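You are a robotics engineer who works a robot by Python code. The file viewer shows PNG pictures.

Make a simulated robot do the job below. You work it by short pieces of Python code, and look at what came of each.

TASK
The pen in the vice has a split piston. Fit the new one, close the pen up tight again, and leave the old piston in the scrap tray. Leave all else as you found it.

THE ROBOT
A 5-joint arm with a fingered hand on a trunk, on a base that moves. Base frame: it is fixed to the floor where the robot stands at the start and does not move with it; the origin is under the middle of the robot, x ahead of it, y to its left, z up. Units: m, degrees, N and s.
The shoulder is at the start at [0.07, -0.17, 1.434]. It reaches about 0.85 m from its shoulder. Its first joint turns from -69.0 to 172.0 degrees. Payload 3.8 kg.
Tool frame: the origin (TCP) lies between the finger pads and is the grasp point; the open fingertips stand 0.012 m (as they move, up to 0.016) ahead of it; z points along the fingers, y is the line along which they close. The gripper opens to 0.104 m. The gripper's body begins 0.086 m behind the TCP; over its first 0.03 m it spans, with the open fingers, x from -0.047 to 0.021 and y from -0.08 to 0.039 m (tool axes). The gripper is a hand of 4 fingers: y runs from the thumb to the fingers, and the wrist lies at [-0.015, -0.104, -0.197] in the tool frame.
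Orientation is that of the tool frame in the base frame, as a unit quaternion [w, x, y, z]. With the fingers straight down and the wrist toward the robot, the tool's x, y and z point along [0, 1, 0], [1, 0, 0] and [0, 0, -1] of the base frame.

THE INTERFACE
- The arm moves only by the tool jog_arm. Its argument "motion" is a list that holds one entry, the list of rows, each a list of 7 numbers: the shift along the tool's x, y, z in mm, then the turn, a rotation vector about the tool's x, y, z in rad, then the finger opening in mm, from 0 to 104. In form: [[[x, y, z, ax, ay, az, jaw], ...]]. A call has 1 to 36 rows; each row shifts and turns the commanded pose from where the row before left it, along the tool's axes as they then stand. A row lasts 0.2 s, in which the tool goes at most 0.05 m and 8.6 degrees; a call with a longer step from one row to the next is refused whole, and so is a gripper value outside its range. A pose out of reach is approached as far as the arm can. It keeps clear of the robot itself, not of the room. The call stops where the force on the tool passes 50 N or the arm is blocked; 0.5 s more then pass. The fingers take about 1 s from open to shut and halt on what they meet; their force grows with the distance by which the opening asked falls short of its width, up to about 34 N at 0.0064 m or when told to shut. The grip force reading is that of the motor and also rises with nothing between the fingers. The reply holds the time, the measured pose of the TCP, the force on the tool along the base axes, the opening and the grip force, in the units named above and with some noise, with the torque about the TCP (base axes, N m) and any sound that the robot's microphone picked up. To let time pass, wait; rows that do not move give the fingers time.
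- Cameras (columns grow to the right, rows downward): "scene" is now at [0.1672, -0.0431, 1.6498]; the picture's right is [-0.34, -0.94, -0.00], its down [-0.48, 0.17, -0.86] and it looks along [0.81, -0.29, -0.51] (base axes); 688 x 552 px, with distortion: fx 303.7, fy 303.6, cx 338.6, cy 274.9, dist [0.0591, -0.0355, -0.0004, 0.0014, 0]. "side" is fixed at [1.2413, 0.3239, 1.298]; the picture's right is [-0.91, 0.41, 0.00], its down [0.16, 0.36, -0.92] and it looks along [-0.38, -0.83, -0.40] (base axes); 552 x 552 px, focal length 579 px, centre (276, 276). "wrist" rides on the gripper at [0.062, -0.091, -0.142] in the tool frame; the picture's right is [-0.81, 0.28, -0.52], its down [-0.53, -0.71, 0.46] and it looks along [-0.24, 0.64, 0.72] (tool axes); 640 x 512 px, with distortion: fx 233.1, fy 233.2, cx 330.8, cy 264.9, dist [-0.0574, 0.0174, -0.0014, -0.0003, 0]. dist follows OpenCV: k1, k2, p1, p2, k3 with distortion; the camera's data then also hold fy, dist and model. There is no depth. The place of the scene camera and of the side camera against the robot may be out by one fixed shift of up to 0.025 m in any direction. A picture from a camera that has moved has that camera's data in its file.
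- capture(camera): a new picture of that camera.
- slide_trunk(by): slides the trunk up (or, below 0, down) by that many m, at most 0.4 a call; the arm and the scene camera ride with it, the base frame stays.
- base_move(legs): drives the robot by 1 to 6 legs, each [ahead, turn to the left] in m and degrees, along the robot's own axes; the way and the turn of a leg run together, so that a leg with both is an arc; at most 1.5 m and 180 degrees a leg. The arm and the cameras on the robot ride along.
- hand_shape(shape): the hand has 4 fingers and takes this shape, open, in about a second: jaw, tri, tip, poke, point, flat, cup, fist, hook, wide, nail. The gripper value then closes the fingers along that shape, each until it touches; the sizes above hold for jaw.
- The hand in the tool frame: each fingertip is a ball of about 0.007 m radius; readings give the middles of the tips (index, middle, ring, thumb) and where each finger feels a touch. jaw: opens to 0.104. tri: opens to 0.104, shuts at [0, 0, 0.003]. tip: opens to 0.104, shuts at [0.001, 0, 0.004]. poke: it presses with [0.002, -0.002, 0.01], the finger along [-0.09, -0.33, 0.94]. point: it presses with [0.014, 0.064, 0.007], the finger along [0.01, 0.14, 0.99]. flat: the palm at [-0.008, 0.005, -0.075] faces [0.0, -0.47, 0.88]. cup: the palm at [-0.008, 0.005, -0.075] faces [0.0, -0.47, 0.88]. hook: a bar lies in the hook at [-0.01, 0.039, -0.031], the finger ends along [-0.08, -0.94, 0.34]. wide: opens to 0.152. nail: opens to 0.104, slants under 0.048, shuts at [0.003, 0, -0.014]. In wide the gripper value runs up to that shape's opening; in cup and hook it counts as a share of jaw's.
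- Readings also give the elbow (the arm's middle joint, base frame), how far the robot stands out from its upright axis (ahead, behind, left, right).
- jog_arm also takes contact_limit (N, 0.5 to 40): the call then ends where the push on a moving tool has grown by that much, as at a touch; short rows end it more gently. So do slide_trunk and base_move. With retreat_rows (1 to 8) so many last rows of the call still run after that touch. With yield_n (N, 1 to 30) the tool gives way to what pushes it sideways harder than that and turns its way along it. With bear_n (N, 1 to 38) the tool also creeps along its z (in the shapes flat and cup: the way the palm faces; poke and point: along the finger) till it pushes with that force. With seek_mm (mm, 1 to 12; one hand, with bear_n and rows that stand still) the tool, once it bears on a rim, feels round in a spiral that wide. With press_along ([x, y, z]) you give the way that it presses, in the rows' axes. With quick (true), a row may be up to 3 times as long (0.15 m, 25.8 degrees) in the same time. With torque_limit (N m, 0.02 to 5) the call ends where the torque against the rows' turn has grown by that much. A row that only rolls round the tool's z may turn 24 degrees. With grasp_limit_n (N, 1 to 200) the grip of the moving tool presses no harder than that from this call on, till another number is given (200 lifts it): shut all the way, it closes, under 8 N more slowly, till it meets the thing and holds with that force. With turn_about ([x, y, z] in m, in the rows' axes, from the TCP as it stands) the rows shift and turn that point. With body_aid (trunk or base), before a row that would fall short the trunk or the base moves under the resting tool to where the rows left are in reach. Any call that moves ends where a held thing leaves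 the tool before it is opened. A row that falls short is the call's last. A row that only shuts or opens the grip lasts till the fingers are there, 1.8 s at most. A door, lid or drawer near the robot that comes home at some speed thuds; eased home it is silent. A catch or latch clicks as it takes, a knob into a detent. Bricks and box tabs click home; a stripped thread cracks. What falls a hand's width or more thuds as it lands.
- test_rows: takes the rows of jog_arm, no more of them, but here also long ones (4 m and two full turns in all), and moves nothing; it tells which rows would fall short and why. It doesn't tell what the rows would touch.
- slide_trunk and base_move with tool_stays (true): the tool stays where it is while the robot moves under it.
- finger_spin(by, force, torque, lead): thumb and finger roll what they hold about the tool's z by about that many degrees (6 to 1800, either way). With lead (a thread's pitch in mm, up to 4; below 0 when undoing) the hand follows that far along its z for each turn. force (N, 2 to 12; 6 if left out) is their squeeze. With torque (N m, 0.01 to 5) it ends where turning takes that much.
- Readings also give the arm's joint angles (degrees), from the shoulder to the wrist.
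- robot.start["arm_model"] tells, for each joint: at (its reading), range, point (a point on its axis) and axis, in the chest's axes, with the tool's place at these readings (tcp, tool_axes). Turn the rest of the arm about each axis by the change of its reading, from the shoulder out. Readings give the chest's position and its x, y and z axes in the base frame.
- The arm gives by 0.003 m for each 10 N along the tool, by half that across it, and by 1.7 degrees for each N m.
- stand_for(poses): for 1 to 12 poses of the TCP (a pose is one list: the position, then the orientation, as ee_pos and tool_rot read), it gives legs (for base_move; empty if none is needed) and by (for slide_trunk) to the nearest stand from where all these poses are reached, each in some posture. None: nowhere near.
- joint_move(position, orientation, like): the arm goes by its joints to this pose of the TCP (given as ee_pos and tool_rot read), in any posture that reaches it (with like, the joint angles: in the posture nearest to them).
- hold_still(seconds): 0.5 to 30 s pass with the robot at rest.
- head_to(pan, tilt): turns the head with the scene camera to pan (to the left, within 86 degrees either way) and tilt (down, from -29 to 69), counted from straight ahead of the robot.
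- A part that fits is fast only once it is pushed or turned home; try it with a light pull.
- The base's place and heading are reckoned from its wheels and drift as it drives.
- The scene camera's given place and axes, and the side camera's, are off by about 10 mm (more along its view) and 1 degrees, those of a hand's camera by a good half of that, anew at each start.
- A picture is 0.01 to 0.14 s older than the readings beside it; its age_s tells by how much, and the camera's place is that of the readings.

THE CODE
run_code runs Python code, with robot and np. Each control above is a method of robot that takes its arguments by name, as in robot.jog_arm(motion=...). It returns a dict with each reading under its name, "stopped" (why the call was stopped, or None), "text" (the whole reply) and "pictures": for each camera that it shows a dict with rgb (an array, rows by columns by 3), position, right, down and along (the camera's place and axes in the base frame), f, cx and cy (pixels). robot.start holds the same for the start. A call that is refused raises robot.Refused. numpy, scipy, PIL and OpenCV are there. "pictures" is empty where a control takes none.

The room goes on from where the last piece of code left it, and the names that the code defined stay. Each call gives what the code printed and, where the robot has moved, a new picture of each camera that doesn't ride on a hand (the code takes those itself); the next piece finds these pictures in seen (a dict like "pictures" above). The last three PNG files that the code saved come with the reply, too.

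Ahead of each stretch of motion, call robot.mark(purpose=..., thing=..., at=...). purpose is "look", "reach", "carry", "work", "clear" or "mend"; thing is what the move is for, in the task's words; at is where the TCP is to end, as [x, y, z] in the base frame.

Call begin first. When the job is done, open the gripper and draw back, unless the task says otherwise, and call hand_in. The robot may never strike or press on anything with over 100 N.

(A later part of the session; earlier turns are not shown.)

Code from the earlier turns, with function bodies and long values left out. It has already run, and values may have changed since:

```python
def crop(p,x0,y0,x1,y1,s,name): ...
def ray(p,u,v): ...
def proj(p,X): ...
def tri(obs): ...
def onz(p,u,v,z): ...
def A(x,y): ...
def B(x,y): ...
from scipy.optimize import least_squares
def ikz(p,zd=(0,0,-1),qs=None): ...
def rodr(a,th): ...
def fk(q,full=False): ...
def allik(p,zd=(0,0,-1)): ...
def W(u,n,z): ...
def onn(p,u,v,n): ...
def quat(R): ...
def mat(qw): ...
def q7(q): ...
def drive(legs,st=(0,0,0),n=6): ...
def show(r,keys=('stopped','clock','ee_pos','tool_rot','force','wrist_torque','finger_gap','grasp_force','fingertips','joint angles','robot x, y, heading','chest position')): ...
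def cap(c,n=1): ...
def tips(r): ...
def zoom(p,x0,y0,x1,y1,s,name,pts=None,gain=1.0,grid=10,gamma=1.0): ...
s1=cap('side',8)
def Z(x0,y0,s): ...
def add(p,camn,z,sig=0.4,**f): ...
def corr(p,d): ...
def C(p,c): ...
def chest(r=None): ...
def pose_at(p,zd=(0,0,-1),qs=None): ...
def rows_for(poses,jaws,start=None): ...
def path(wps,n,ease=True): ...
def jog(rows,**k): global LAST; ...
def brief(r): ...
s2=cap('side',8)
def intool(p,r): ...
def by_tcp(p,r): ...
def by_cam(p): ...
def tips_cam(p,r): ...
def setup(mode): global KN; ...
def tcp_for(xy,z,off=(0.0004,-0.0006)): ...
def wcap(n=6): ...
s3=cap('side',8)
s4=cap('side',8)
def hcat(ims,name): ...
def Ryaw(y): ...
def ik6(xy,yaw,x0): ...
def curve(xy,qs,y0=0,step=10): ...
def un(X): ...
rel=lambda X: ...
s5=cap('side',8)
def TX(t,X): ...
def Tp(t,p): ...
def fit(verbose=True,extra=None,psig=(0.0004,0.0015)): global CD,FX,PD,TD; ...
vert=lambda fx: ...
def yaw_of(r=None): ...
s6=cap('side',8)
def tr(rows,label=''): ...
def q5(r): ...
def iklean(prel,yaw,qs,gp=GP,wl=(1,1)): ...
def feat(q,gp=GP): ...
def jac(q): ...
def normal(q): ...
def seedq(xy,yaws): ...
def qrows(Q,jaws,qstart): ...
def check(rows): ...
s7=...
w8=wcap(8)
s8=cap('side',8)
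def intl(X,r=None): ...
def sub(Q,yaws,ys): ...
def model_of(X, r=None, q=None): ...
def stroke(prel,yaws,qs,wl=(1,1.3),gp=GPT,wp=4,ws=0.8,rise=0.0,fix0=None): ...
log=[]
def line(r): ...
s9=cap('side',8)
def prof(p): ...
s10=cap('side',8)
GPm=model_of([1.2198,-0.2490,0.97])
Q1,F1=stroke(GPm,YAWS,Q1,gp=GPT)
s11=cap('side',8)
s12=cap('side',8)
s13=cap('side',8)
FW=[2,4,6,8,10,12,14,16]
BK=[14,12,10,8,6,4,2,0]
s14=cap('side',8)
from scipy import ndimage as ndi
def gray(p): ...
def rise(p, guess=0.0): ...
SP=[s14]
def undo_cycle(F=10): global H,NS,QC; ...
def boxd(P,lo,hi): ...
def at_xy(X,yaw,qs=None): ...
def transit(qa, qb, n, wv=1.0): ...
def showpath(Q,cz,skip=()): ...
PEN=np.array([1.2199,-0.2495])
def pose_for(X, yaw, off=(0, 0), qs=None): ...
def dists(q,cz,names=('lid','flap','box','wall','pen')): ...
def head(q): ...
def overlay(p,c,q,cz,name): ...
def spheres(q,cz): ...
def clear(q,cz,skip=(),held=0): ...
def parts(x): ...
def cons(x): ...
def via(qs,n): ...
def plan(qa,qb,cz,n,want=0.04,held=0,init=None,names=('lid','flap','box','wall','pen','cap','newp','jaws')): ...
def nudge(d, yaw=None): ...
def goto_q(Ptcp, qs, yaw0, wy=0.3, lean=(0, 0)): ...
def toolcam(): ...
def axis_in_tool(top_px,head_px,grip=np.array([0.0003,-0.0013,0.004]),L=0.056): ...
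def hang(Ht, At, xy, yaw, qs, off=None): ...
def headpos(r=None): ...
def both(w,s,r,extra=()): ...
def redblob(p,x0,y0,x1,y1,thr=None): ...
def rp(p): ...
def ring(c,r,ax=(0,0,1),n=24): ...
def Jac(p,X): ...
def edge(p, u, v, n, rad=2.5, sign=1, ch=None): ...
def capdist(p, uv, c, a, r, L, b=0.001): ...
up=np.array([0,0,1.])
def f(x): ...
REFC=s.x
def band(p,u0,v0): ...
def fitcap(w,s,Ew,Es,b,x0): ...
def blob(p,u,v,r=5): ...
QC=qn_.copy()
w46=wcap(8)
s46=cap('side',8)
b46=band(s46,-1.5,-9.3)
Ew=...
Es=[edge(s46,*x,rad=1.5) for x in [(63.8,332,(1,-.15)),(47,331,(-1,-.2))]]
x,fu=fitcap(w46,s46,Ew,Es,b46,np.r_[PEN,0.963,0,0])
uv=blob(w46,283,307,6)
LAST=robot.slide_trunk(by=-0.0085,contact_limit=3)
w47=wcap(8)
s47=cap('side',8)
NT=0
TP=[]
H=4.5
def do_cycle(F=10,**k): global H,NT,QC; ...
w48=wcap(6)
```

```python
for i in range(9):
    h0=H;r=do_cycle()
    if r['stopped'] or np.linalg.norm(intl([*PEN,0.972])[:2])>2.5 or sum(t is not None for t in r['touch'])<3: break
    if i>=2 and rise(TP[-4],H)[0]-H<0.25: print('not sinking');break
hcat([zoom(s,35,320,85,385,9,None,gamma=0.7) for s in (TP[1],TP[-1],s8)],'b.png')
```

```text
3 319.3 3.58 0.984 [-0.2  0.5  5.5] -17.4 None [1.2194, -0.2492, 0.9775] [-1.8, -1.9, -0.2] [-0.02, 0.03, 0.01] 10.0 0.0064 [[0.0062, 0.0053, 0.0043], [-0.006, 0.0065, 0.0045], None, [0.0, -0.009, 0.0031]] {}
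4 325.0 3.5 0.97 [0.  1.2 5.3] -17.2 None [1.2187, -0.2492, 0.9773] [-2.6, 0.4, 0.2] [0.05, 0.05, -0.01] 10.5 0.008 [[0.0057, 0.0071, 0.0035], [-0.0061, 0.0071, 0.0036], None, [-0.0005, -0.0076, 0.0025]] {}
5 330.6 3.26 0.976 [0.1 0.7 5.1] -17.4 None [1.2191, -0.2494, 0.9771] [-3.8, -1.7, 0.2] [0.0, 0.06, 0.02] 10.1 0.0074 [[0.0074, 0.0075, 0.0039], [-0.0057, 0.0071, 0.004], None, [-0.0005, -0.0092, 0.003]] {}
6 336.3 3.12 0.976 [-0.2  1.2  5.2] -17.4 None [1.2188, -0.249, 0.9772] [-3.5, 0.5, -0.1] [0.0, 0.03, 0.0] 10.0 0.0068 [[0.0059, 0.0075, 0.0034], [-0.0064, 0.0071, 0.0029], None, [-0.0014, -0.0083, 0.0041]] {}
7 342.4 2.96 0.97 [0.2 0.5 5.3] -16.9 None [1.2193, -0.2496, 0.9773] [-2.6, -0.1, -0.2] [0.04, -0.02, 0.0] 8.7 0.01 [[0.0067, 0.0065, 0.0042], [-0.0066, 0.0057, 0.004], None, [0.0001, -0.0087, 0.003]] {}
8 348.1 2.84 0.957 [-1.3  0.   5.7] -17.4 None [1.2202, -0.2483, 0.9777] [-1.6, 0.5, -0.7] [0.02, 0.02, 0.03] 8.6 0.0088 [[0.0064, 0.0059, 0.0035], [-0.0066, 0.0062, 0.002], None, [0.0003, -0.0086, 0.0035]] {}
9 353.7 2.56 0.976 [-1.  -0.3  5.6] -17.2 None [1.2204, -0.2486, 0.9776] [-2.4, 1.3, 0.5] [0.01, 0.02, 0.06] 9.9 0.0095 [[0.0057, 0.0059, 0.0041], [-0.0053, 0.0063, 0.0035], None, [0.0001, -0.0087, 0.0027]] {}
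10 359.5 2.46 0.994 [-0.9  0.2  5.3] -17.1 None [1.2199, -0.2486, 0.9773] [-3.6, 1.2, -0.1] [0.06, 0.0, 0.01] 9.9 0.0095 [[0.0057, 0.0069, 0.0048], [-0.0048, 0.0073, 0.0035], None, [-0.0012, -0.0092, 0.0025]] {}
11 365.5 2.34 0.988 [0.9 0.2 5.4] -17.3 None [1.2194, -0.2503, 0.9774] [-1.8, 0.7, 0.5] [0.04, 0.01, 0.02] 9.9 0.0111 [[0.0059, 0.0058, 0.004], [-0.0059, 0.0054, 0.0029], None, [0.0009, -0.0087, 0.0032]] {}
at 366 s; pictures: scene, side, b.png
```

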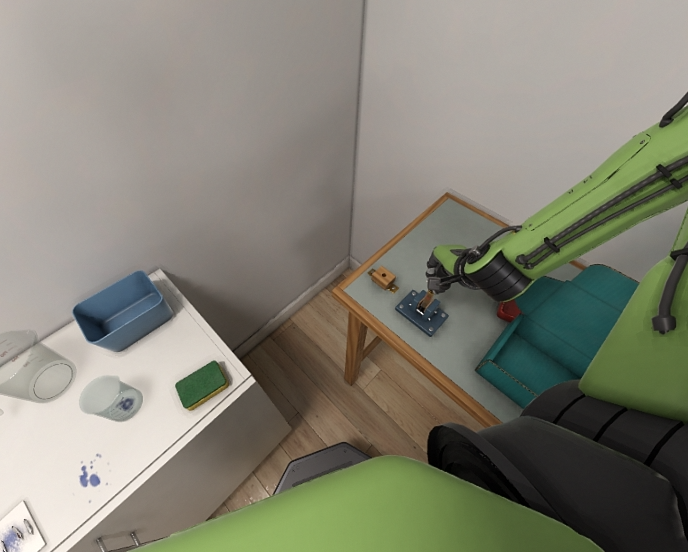

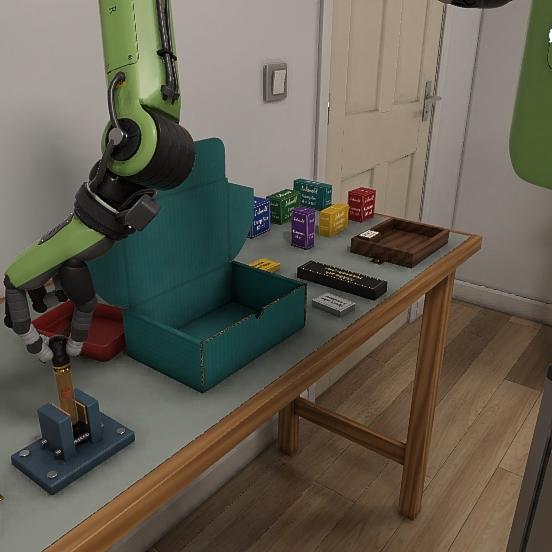

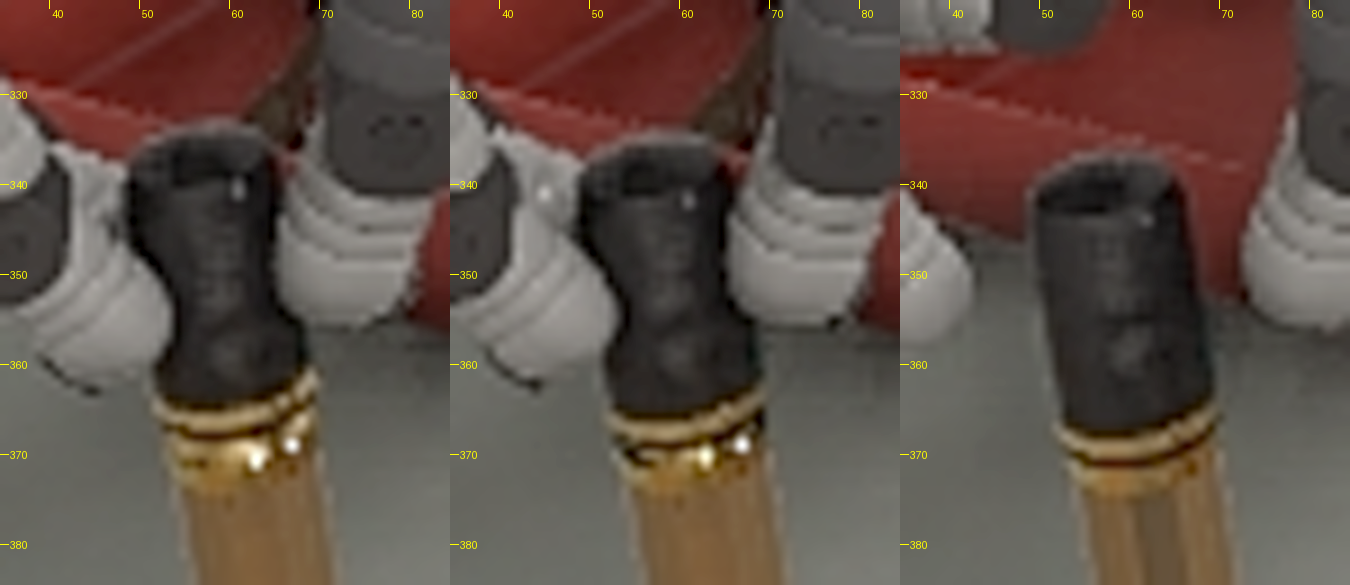

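```python
HH=[H]
for i in range(13):
    r=do_cycle();HH.append(H)
    if r['stopped'] or np.linalg.norm(intl([*PEN,0.972])[:2])>2.5 or sum(t is not None for t in r['touch'])<3: break
    if H<0.42: break
    if len(HH)>3 and HH[-4]-H<0.22: print('not sinking');break
hcat([zoom(s,35,320,85,385,9,None,gamma=0.7) for s in (TP[-4],TP[-1],s8)],'b.png')
```

```text
12 371.6 2.22 0.987 [0.  1.1 5.9] -17.2 None [1.2188, -0.2492, 0.9779] [-2.0, 2.1, 0.8] [0.0, 0.01, 0.04] 9.9 0.008 [[0.0061, 0.0051, 0.0059], [-0.0053, 0.0068, 0.004], None, [-0.0006, -0.0082, 0.0035]] {}
13 377.5 2.06 0.978 [ 0.3 -1.5  5.1] -17.2 None [1.2212, -0.2503, 0.9771] [-2.3, 0.5, -0.1] [0.0, 0.04, -0.03] 8.1 0.0109 [[0.0057, 0.0077, 0.0035], [-0.0056, 0.0063, 0.0029], None, [-0.0006, -0.009, 0.0029]] {}
14 383.8 1.88 0.969 [0.6 0.9 5.8] -17.2 None [1.2188, -0.2498, 0.9778] [-3.6, -1.2, 0.2] [0.05, 0.02, 0.03] 10.1 0.011 [[0.0056, 0.0072, 0.0023], [-0.0058, 0.0071, 0.0032], None, [-0.0006, -0.0085, 0.0037]] {}
15 389.9 1.72 0.978 [ 1.1 -0.5  3.7] -17.2 None [1.22, -0.2507, 0.9757] [-2.4, 1.8, -0.3] [0.01, 0.04, 0.03] 9.5 0.0065 [[0.0045, 0.0083, 0.0036], [-0.0052, 0.0066, 0.0057], None, [-0.0006, -0.0075, 0.0047]] {}
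16 396.1 1.46 0.975 [ 0.8 -0.4  3.5] -17.2 None [1.22, -0.2504, 0.9755] [-2.2, 1.3, 0.3] [-0.01, 0.0, -0.01] 10.5 0.0093 [[0.0059, 0.0077, 0.0044], [-0.0048, 0.0067, 0.0037], None, [0.0011, -0.0077, 0.0029]] {}
17 402.2 1.32 0.98 [1.6 0.4 5.5] -17.2 None [1.219, -0.2509, 0.9775] [-1.3, -0.5, -0.2] [0.02, -0.01, 0.01] 10.5 0.0114 [[0.0056, 0.0058, 0.0039], [-0.005, 0.0058, 0.0028], None, [0.0005, -0.0093, 0.0028]] {}
18 408.3 1.22 0.988 [1.3 0.8 5.7] -17.0 None [1.2187, -0.2505, 0.9777] [-1.4, 2.2, 0.1] [0.02, 0.02, 0.01] 10.5 0.0077 [[0.006, 0.0071, 0.0043], [-0.0046, 0.0072, 0.0046], None, [-0.0003, -0.0079, 0.0038]] {}
19 414.0 1.0 0.987 [1.6 0.9 5.5] -17.2 None [1.2185, -0.2508, 0.9775] [-3.8, -0.1, -0.4] [0.02, 0.05, 0.02] 10.0 0.007 [[0.0061, 0.0079, 0.0053], [-0.0053, 0.0074, 0.003], None, [-0.0007, -0.0077, 0.0025]] {}
20 419.8 0.88 0.981 [1.  0.8 5.7] -17.0 None [1.2188, -0.2502, 0.9777] [-3.7, -0.5, 0.3] [0.0, 0.03, 0.0] 9.7 0.0074 [[0.0057, 0.0076, 0.0044], [-0.006, 0.0066, 0.0031], None, [-0.0014, -0.0085, 0.0033]] {}
21 426.1 0.7 0.98 [ 1.  -2.2  4.6] -17.1 None [1.2217, -0.2511, 0.9766] [-1.5, -1.1, -0.2] [-0.03, 0.0, 0.02] 6.9 0.0089 [[0.0062, 0.0071, 0.0044], [-0.0054, 0.0068, 0.0041], None, [0.001, -0.0089, 0.0033]] {}
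22 432.3 0.48 0.977 [0.9 0.7 6.6] -17.1 None [1.2189, -0.2502, 0.9786] [-1.6, 1.3, 0.3] [0.03, 0.01, 0.01] 10.3 0.0101 [[0.0059, 0.0072, 0.0042], [-0.0056, 0.006, 0.003], None, [-0.0001, -0.0082, 0.003]] {}
23 438.1 0.34 0.974 [1.1 0.6 7. ] -17.2 None [1.219, -0.2504, 0.979] [-1.6, 1.0, 0.1] [-0.03, -0.01, 0.01] 9.7 0.0083 [[0.0066, 0.0066, 0.0047], [-0.005, 0.0072, 0.0026], None, [0.0008, -0.008, 0.0023]] {}
at 438 s; pictures: scene, side, b.png
```

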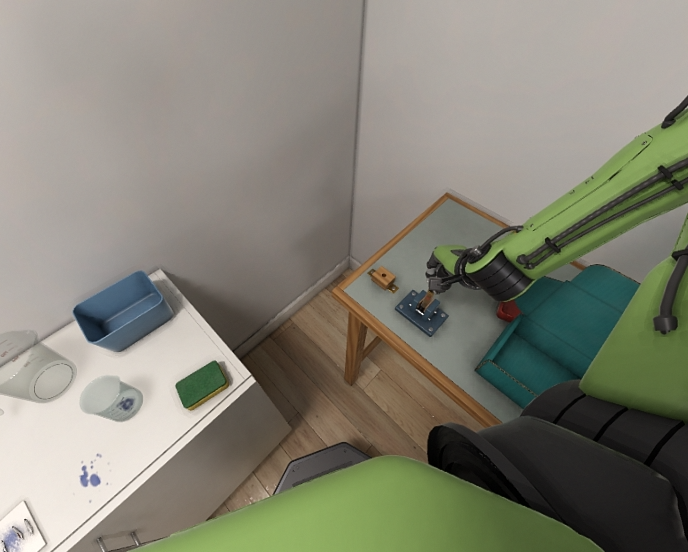

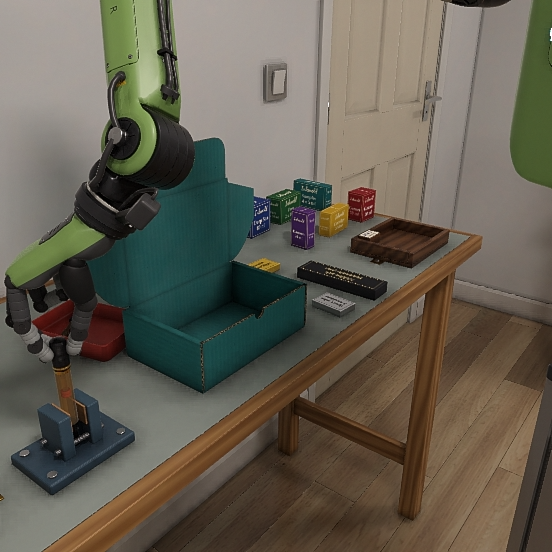

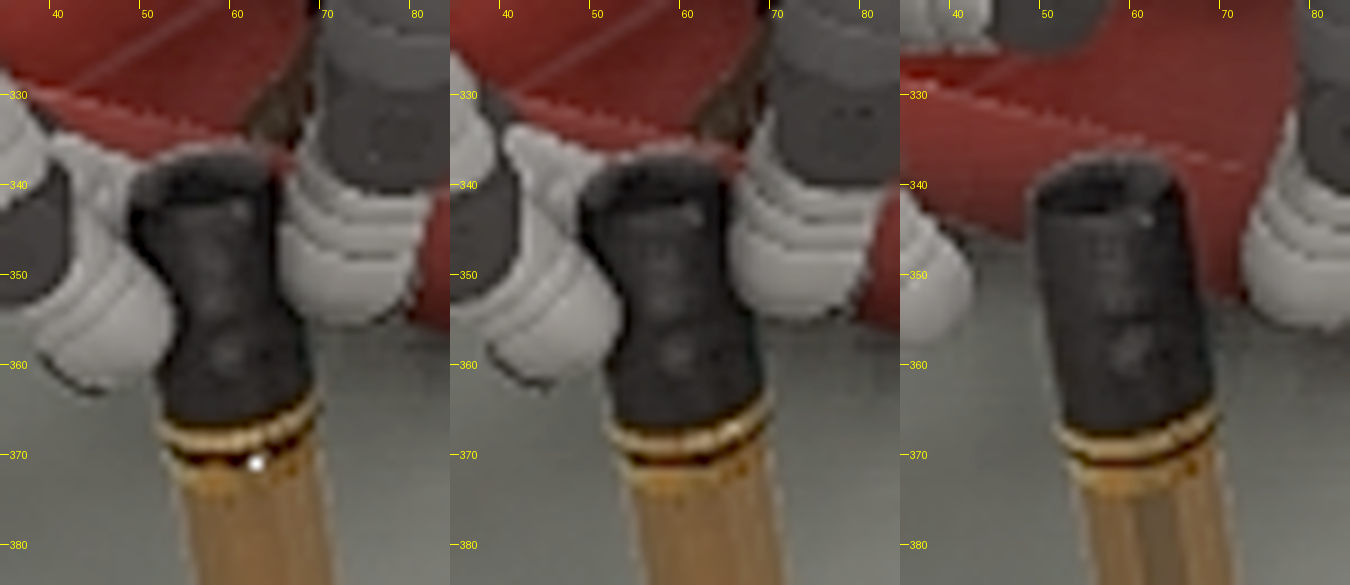

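```python
r=do_cycle(12)
for l_ in log[-12:]:
    try: line(l_)
    except Exception as e: print(l_)
print([ (float(rise(s,0)[0])) for s in (s8,s9,s10,s11,s12,s13,s14)])
print([ (float(rise(s,0)[0])) for s in SP[:4]])
```

```text
24 444.1 0.14 0.985 [1.2 0.4 6.3] -17.2 None [1.2191, -0.2505, 0.9783] [-2.8, 1.9, -0.9] [-0.01, 0.03, 0.03] 12.0 0.0071 [[0.0062, 0.0075, 0.0036], [-0.0068, 0.0058, 0.0032], None, [-0.0002, -0.008, 0.0032]] {}
[0.0, 0.0, 0.0, 0.0, 0.0, 0.3, 0.5]
[0.5, 0.68, 0.88, 0.98]
at 444 s; pictures: scene, side
```

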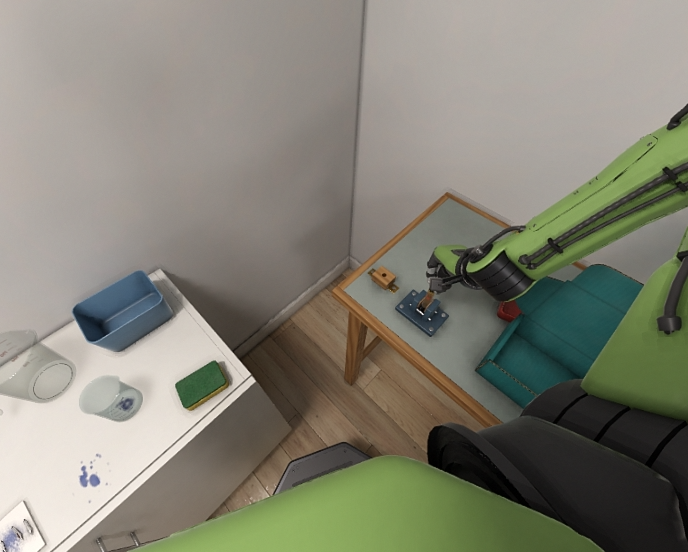

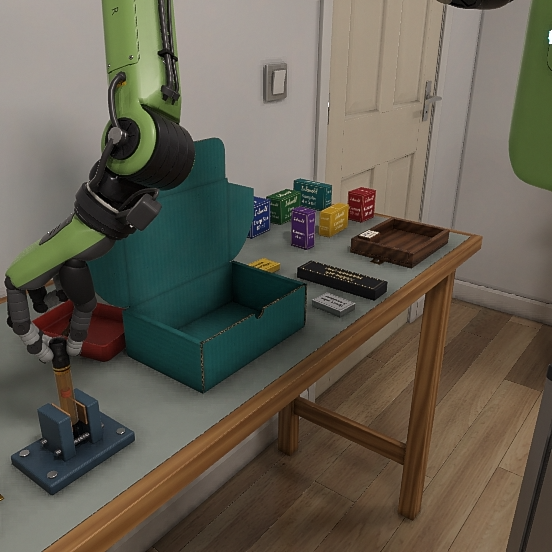

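```python
idx=FW+[16]+[14,12,10]
rows=qrows(np.r_[[QC],Q1[idx]],[26]*9+[0]*4,QC)
r=jog(rows,grasp_limit_n=14);QC=Q1[10].copy();print(intl([*PEN,0.972]).round(1),end=' ');line(r)
idx=[10,9,8,7,6,5,4,3,2,1,0]
rows=qrows(Q1[idx],[0]*len(idx),QC)
r=jog(rows,grasp_limit_n=200,torque_limit=0.14);print(intl([*PEN,0.972]).round(1),end=' ');line(r)
QC=q5(r) if r['stopped'] else Q1[0].copy()
print(r['text'])
s50=cap('side',8);w50=wcap(6);print(rise(s50,0))
hcat([zoom(s,35,320,85,385,9,None,gamma=0.7) for s in (TP[-1],s50,s8)],'b.png')
```

```text
[ 0.8 -0.   4.2] 22.7 None [1.2201, -0.2502, 0.9762] [-3.1, 1.7, -0.6] [0.0, 0.02, -0.01] 13.6 0.0105 [[0.0062, 0.0064, 0.0034], [-0.0058, 0.0068, 0.0035], None, [0.0, -0.0077, 0.0029]] {}
[ 5.  -0.7  5.6] -17.4 None [1.219, -0.2545, 0.9776] [-5.6, -6.2, 0.2] [-0.12, -0.03, 0.02] 33.9 0.003 [[0.0077, 0.0077, 0.0052], [-0.0029, 0.0023, 0.0085], None, [0.0005, -0.0079, 0.0013]] {}
clock: 452.0
ee_pos: [1.219, -0.2545, 0.9776]
tool_rot: [0.004, 0.806, 0.592, 0.003]
force: [-5.6, -6.2, 0.2]
wrist_torque: [-0.12, -0.03, 0.02]
finger_gap: 0.003
grasp_force: 33.9
shape: tri
fingertips: [[0.0097, 0.012, 0.0047], [-0.0074, 0.0056, 0.0017], [-0.0256, -0.0035, -0.0667], [-0.001, -0.0117, 0.002]]
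touch: [[0.0077, 0.0077, 0.0052], [-0.0029, 0.0023, 0.0085], -, [0.0005, -0.0079, 0.0013]]
joint angles: [-60.6, 122.9, 0.0, 127.3, 0.0, -49.9, 137.4]
elbow: [1.0643, -0.3581, 1.4248]
joints allow a turn about the tool's z of: [0.0, 0.0]
trunk travel left (down, up): [-0.812, 0.128]
robot x, y, heading: [0.8191, 0.0945, -0.3]
stands out: [0.446, 0.272, 0.309, 0.537]
chest position: [0.8174, 0.0922, 1.3605]
chest axes: [[1.0, -0.0002, 0.0009], [0.0002, 1.0, 0.0019], [-0.0009, -0.0019, 1.0]]
head pan, tilt: [-17.9, 55.0]
(np.float64(0.08), np.float64(0.991))
at 452 s; pictures: scene, side, b.png
```

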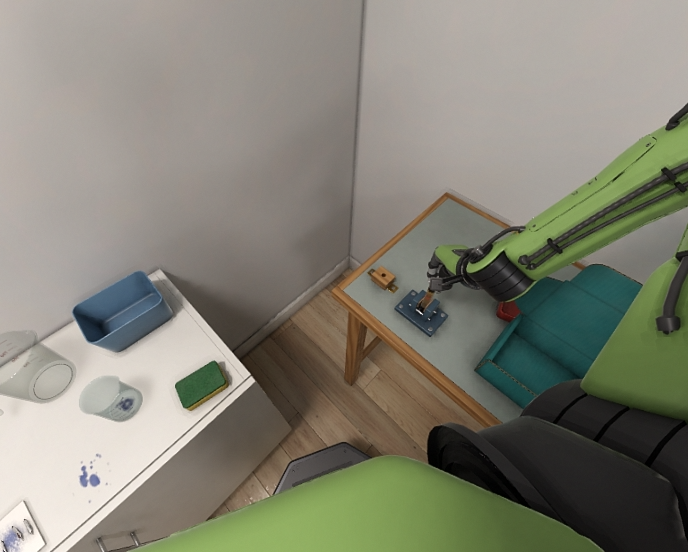

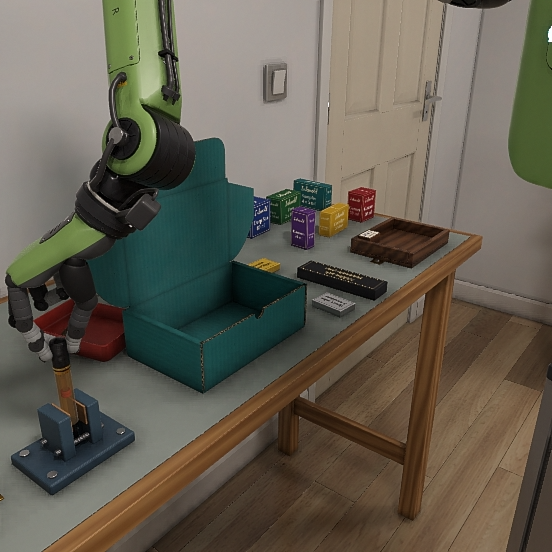

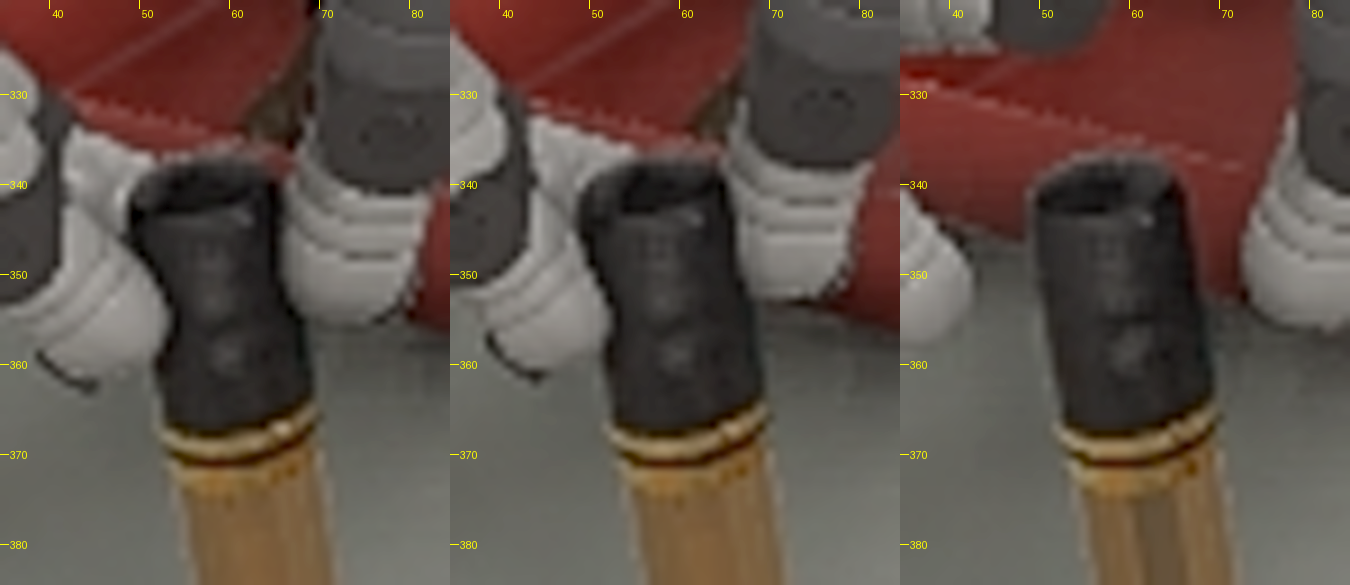

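```python
def rise2(p,ref=None):
    ref=ref if ref is not None else REFM
    a=proj(C(s8,'side'),[[*PEN,0.954],[*PEN,0.955]]);d=a[1]-a[0]
    f=lambda I:I[330:390,40:80,0].astype(float)-0.6*I[330:390,40:80,2]
    G=ndi.spline_filter(f(p['rgb'] if isinstance(p,dict) else p));Rf=ndi.spline_filter(f(ref))
    out=[]
    for lo,hi in((-3.5,1.0),(2.5,6.5)):
        uu,vv=np.meshgrid(np.arange(54,68.1,0.5),np.arange(lo,hi,0.5));vb=368.9-0.022*(uu-57.5)**2
        rf=ndi.map_coordinates(Rf,[vb+vv-330,uu-40],order=3,prefilter=False);hs=np.arange(-0.6,1.2,0.005)
        c=[np.corrcoef(ndi.map_coordinates(G,[vb+vv+d[1]*h-330,uu+d[0]*h-40],order=3,prefilter=False).ravel(),rf.ravel())[0,1] for h in hs]
        out+=[round(float(hs[np.argmax(c)]),3),round(float(max(c)),3)]
    return out
ALL0={'s1':s1,'s2':s2,'s3':s3,'s4':s4,'s5':s5,'s6':s6,'s7':s7,'s8':s8,'s9':s9,'s10':s10,'s11':s11,'s12':s12,'s13':s13,'s14':s14}
REFM=np.mean([ALL0[k]['rgb'].astype(float) for k in('s2','s3','s4','s6','s7','s8')],0)
for k,v in ALL0.items(): print(k,rise2(v))
for k in range(-5,0): print('TP',k,rise2(TP[k]))
for i in range(3): print('now',rise2(cap('side',12)))
hcat([zoom(w,290,285,360,350,9,None,gamma=0.6) for w in (w48,w50)],'a.png')
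hcat([zoom(s,47,355,75,380,14,None,gamma=0.8,grid=0) for s in (s8,s12,TP[-1],s50)],'b.png')
```

```text
s1 [-0.005, 1.0, -0.05, 0.984]
s2 [0.0, 1.0, -0.01, 0.998]
s3 [0.0, 0.999, 0.02, 0.998]
s4 [-0.015, 0.999, 0.015, 0.997]
s5 [0.01, 0.999, -0.035, 0.989]
s6 [0.015, 1.0, -0.01, 0.996]
s7 [0.0, 0.999, -0.01, 0.997]
s8 [0.0, 1.0, 0.015, 0.998]
s9 [-0.015, 0.996, -0.055, 0.988]
s10 [-0.01, 0.998, -0.01, 0.997]
s11 [-0.005, 0.996, -0.03, 0.994]
s12 [-0.025, 0.975, -0.015, 0.978]
s13 [0.26, 0.977, 0.08, 0.978]
s14 [0.465, 0.981, 0.09, 0.965]
TP -5 [0.875, 0.978, 0.08, 0.818]
TP -4 [0.69, 0.979, 0.095, 0.928]
TP -3 [0.445, 0.978, 0.045, 0.941]
TP -2 [0.315, 0.975, 0.02, 0.953]
TP -1 [0.105, 0.983, -0.02, 0.966]
now [0.055, 0.989, -0.035, 0.967]
now [0.05, 0.99, -0.03, 0.968]
now [0.05, 0.99, -0.035, 0.967]
at 452 s; pictures: a.png, b.png
```

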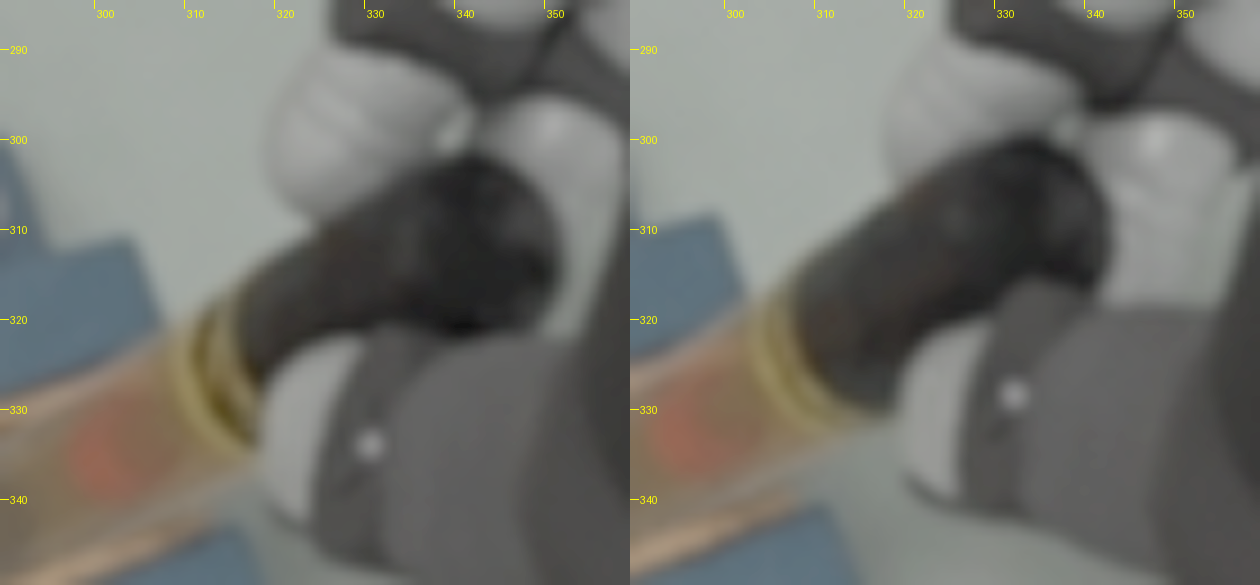

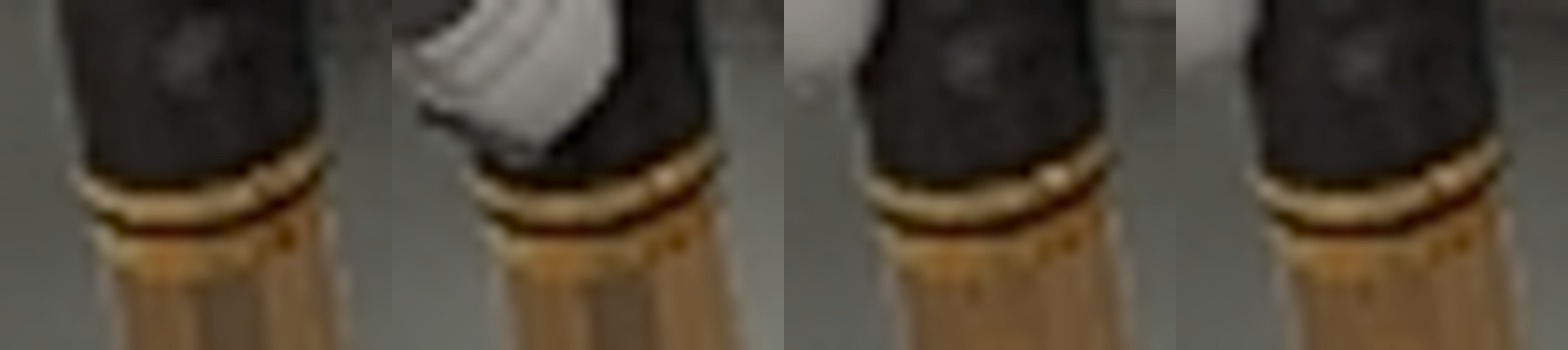

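```python
r=jog([[0,0,0,0,0,0,26],[0,0,0,0,0,0,26],[0,0,0,0,0,0,26]]);print(intl([*PEN,0.972]).round(1),end=' ');line(r);print(r['chest position'],q5(r))
r51=r;w51=wcap(8);s51=cap('side',12);print(rise2(s51))
Ew=[edge(w51,*x) for x in [(318,313.5,(-.5,-.87)),(324,310,(-.5,-.87)),(330,306.3,(-.5,-.87)),(346,308,(.8,-.6)),(348,314,(1,0)),(347,320,(.9,.4)),(342,324.7,(.45,.9)),(336,327.5,(.42,.9))]]
f=lambda x:[capdist(C(w51,'wrist'),uv,np.array([x[0],x[1],0.9516]),up,REFC[2],REFC[3]) for uv in Ew]
s=least_squares(f,PEN,x_scale=0.001,jac='3-point');print(s.x.round(4),s.fun.round(2),intl([*s.x,0.972]).round(1))
hcat([zoom(w8,290,285,360,350,9,None,gamma=0.6),zoom(w51,290,285,360,350,9,None,gamma=0.6,pts=Ew)],'a.png')
```

```text
[ 3.6 -0.8  5.8] -17.4 None [1.2195, -0.2532, 0.9778] [-0.2, 0.5, -0.4] [-0.01, 0.01, 0.02] 0.1 0.0277 None {'mean force': [-1.61, -0.81, -1.31]}
[0.8188, 0.0951, 1.3613] [-60.5 122.5 127.4 -49.8 137. ]
[0.055, 0.993, -0.015, 0.968]
[ 1.2194 -0.2508] [-0.   -0.32 -0.49  0.02 -0.16 -0.04 -0.26 -0.44] [ 2.3 -0.9  5.8]
at 455 s; pictures: scene, side, a.png
```

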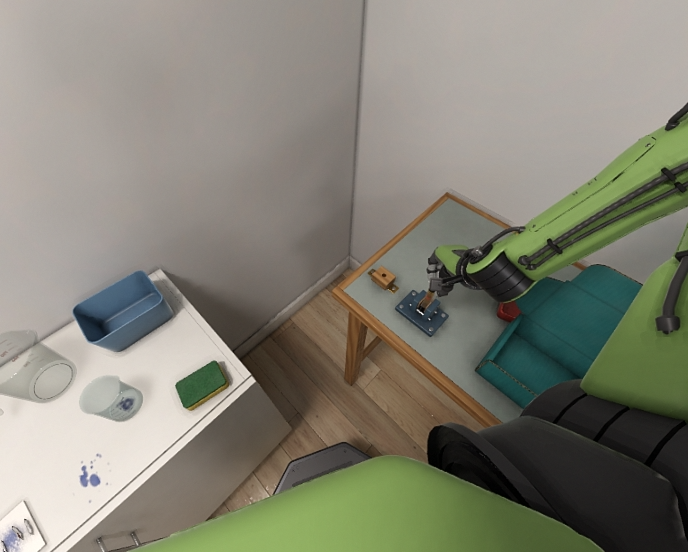

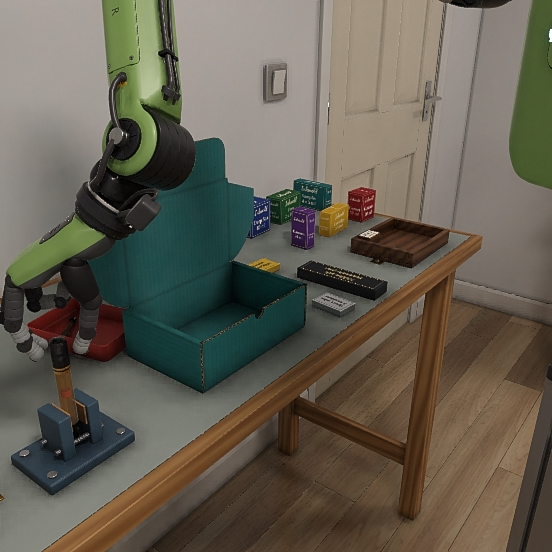

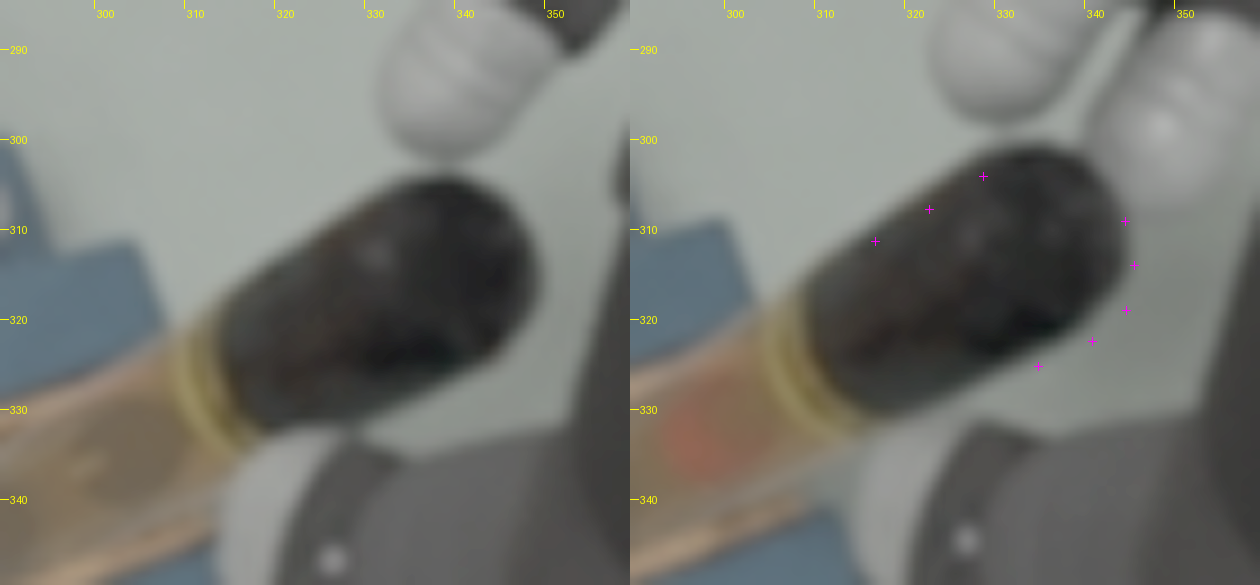

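```python
QC=q5(r51);print(feat(QC,np.zeros(3)).round(2),feat(Q1[0],np.zeros(3)).round(2))
P_,_=fk(QC);pen_m=P_[:2]+(np.array([1.2200,-0.2492])-np.array(r51['ee_pos'][:2]));print(pen_m*1000,GPm*1000)
G2=np.array([-0.0012,0,0.0035]);yw2=np.arange(-17,23.1,4);best=None
for dz in (-0.002,-0.001,0,0.001,0.002,0.003,0.004):
    Q_,F_=stroke(np.r_[pen_m,GPm[2]+dz],yw2,Q1[:11],gp=G2)
    c=np.sqrt((F_[:,4:]**2).sum(1).mean());print(dz,round(c,2),np.abs(F_[:,:3]).max().round(2),Q_[0].round(1),Q_[-1].round(1))
    if best is None or c<best[0]: best=(c,dz,Q_,F_)
_,dz,Q2,F2=best;print(F2.round(2));print(Q2.round(1))
```

```text
[ 399.45 -347.55 -383.06  -17.31   -0.01    0.51] [ 400.66 -344.28 -383.    -16.99    0.05    0.27]
[ 399.9491 -343.5514] [ 400.5844 -344.573  -386.5   ]
-0.002 2.12 0.16 [-61.6 125.1 127.4 -50.  139.4] [-51.5 107.6 116.4 -11.8  89.6]
-0.001 1.75 0.11 [-61.3 124.7 127.5 -50.  139. ] [-50.9 106.2 117.  -12.9  87.9]
0 1.53 0.15 [-61.1 124.3 127.7 -50.  138.6] [-50.5 105.4 117.9 -14.6  86.6]
0.001 1.53 0.23 [-60.8 123.9 127.8 -50.  138.2] [-50.3 105.1 118.9 -16.5  85.6]
0.002 1.71 0.27 [-60.5 123.5 128.  -50.1 137.9] [-50.1 104.8 119.7 -18.2  84.8]
0.003 2.01 0.29 [-60.2 123.1 128.1 -50.1 137.5] [-50.  104.7 120.5 -19.7  84.2]
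0.004 2.36 0.31 [-59.9 122.7 128.3 -50.1 137.1] [-49.8 104.6 121.1 -21.1  83.6]
[[  0.     0.    -0.01 -16.99   0.09   0.34]
 [ -0.    -0.01   0.01 -13.02  -0.16  -0.67]
 [ -0.01  -0.02   0.03  -9.02  -0.11  -1.42]
 [ -0.02  -0.03   0.05  -5.01   0.17  -1.85]
 [ -0.03  -0.03   0.07  -0.99   0.53  -1.91]
 [ -0.04  -0.04   0.07   3.02   0.78  -1.62]
 [ -0.04  -0.03   0.06   7.02   0.74  -1.09]
 [ -0.02  -0.01   0.03  11.01   0.32  -0.46]
 [  0.02   0.02  -0.03  14.97  -0.45   0.12]
 [  0.09   0.06  -0.12  18.93  -1.45   0.61]
 [  0.17   0.12  -0.23  22.89  -2.56   1.05]]
[[-60.8 123.9 127.8 -50.  138.2]
 [-59.3 121.8 126.9 -46.  132.6]
 [-57.8 119.4 125.9 -42.  126.9]
 [-56.3 117.  124.8 -37.9 121.2]
 [-55.  114.5 123.7 -33.9 115.6]
 [-53.7 112.  122.7 -30.1 110.1]
 [-52.6 109.9 121.7 -26.7 104.7]
 [-51.8 108.1 120.9 -23.7  99.6]
 [-51.1 106.8 120.2 -21.1  94.7]
 [-50.6 105.8 119.5 -18.8  90.1]
 [-50.3 105.1 118.9 -16.5  85.6]]
at 455 s; pictures: none, as the robot has not moved
```

```python
idx=[1,3,5,7,9,9,9]
rows=qrows(Q2[idx],[26]*len(idx),QC)
if check(rows):
    r=jog(rows);QC=Q2[9].copy();print(intl([1.22,-0.2492,0.972]).round(1),end=' ');line(r);print(q5(r),QC.round(1))
    r52=r;w52=wcap(6)
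    zoom(w52,290,280,370,350,10,'a.png',gamma=0.6,pts=proj(C(w52,'wrist'),np.r_[ring([*REFC[:2],0.9516],0.0083),ring([*REFC[:2],0.984],0.008)]))
```

```text
every row is in reach
[-2.9  0.4  7.3] 19.5 None [1.2186, -0.2465, 0.9792] [-0.3, 0.0, -0.2] [-0.03, -0.02, -0.02] 0.0 0.0276 None {'mean force': [0.12, 0.24, -0.25]}
[-50.6 106.1 119.4 -18.2  90.2] [-50.6 105.8 119.5 -18.8  90.1]
at 456 s; pictures: scene, side, a.png
```

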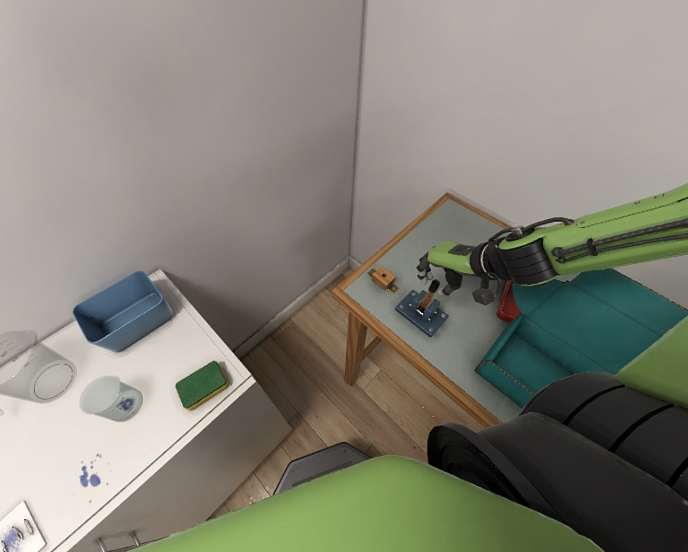

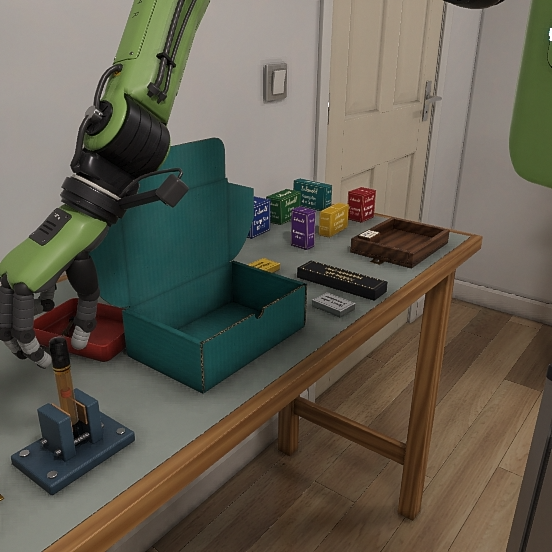

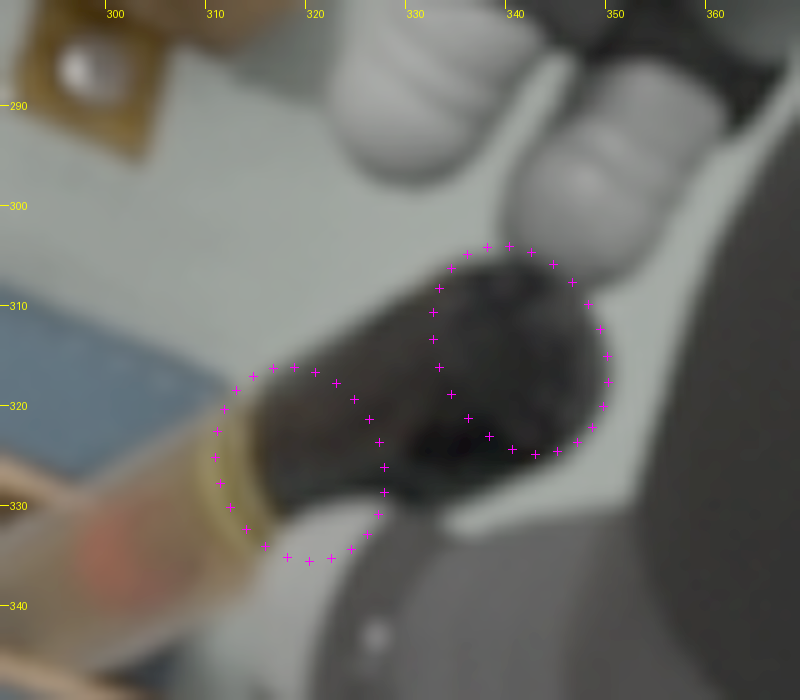

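```python
pen_m2=pen_m+[0.0009,-0.0014]
Q2,F2=stroke(np.r_[pen_m2,GPm[2]-0.001],yw2[:10],Q2[:10],gp=np.array([-0.001,0,0.0035]));print(F2[:,4:].round(1).T,Q2[0].round(1))
def tq(r):
    d=np.array(r['ee_pos'][:2])-[1.22,-0.2492];F=r['force'];return round(r['wrist_torque'][2]+d[0]*F[1]-d[1]*F[0],3)
def st(r): print('pen in tool',intl([1.22,-0.2492,0.972],r).round(1),'torque about pen',tq(r),end=' ');line(r)
r=jog(qrows(Q2[[9,9]],[24,0],QC),grasp_limit_n=24);QC=Q2[9].copy();st(r)
K=9
def step(n,lim=0.13):
    global QC,K
    idx=list(range(K-1,max(K-1-n,-1),-1));r=jog(qrows(Q2[idx],[0]*len(idx),QC),torque_limit=lim)
    K=idx[-1];QC=q5(r) if r['stopped'] else Q2[K].copy();st(r);print('   rise',rise2(cap('side',12)));return r
if np.linalg.norm(intl([1.22,-0.2492,0.972])[:2])<3:
    r=step(3)
    if not r['stopped'] and np.linalg.norm(intl([1.22,-0.2492,0.972])[:2])<3 and tq(r)<0.1: r=step(3)
```

```text
[[-0.1 -0.3 -0.3  0.   0.4  0.8  1.   1.   0.7  0.4]
 [ 0.1 -0.9 -1.7 -2.3 -2.4 -2.3 -1.9 -1.3 -0.7 -0. ]] [-61.1 124.3 127.2 -49.6 138.6]
pen in tool [-2.  -0.6  6.2] torque about pen 0.05 19.4 None [1.2199, -0.2472, 0.9782] [-0.1, 2.1, 0.7] [0.04, -0.03, 0.05] 18.2 0.0093 [[0.0057, 0.0038, 0.0027], [-0.0068, 0.0062, 0.0037], None, [0.0, -0.009, 0.002]] {}
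pen in tool [-2.2 -0.5  6.1] torque about pen 0.059 7.2 None [1.2204, -0.2471, 0.9781] [1.1, 3.1, -0.2] [-0.01, -0.08, 0.06] 24.4 0.0093 [[0.0056, 0.0049, 0.003], [-0.0064, 0.0074, 0.0052], None, [-0.0011, -0.0094, 0.0021]] {}
   rise [0.04, 0.996, -0.06, 0.972]
pen in tool [-0.5 -1.3  4.7] torque about pen 0.032 -4.9 None [1.2215, -0.2488, 0.9766] [-2.3, 0.8, 0.3] [0.0, -0.08, 0.03] 21.6 0.0062 [[0.0076, 0.0021, 0.0033], [-0.0073, 0.0049, 0.0058], None, [-0.0006, -0.0089, 0.0017]] {}
   rise [-0.015, 0.997, -0.08, 0.982]
at 460 s; pictures: scene, side
```

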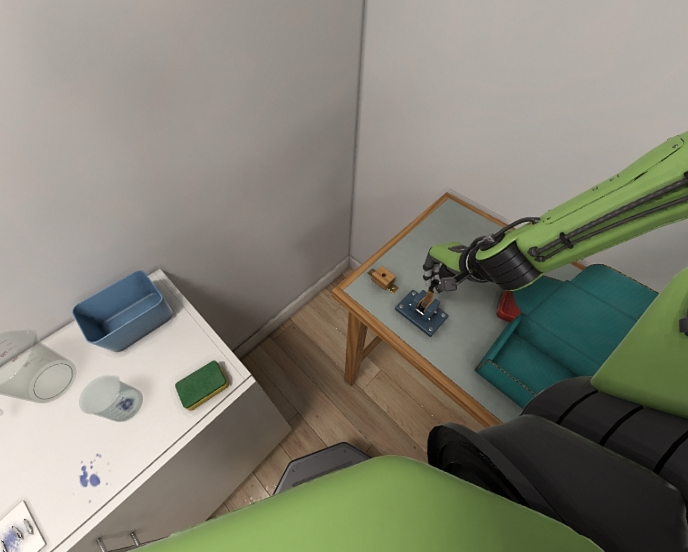

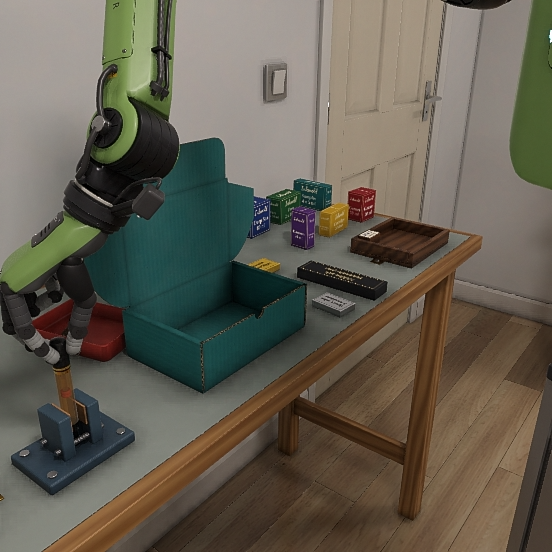

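```python
r=step(3,0.12);print(r['text'])
w53=wcap(6);zoom(w53,290,280,370,350,10,'a.png',gamma=0.6)
```

```text
pen in tool [-0.1  1.2  4.9] torque about pen 0.035 -16.7 None [1.2189, -0.2488, 0.9769] [-7.9, -1.9, -0.4] [0.03, -0.01, 0.03] 23.9 0.0049 [[0.0068, 0.003, 0.0035], [-0.01, 0.0037, 0.0034], None, [-0.0019, -0.0072, 0.0015]] {}
   rise [-0.015, 0.996, -0.045, 0.982]
clock: 461.3
ee_pos: [1.2189, -0.2488, 0.9769]
tool_rot: [-0.001, 0.803, 0.597, 0.002]
force: [-7.9, -1.9, -0.4]
wrist_torque: [0.03, -0.01, 0.03]
finger_gap: 0.0049
grasp_force: 23.9
shape: tri
fingertips: [[0.0124, 0.0033, 0.0036], [-0.0142, 0.0058, 0.0027], [-0.0251, -0.0046, -0.0655], [-0.0033, -0.0122, 0.0013]]
touch: [[0.0068, 0.003, 0.0035], [-0.01, 0.0037, 0.0034], -, [-0.0019, -0.0072, 0.0015]]
joint angles: [-61.1, 124.4, 0.0, 127.4, 0.0, -49.4, 138.6]
elbow: [1.0712, -0.3537, 1.4275]
joints allow a turn about the tool's z of: [0.0, 0.0]
trunk travel left (down, up): [-0.813, 0.127]
robot x, y, heading: [0.819, 0.0945, -0.3]
stands out: [0.443, 0.272, 0.309, 0.53]
chest position: [0.8177, 0.0947, 1.36]
chest axes: [[1.0, 0.0, 0.001], [0.0, 1.0, 0.0004], [-0.001, -0.0004, 1.0]]
head pan, tilt: [-17.9, 55.0]
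at 461 s; pictures: scene, side, a.png
```

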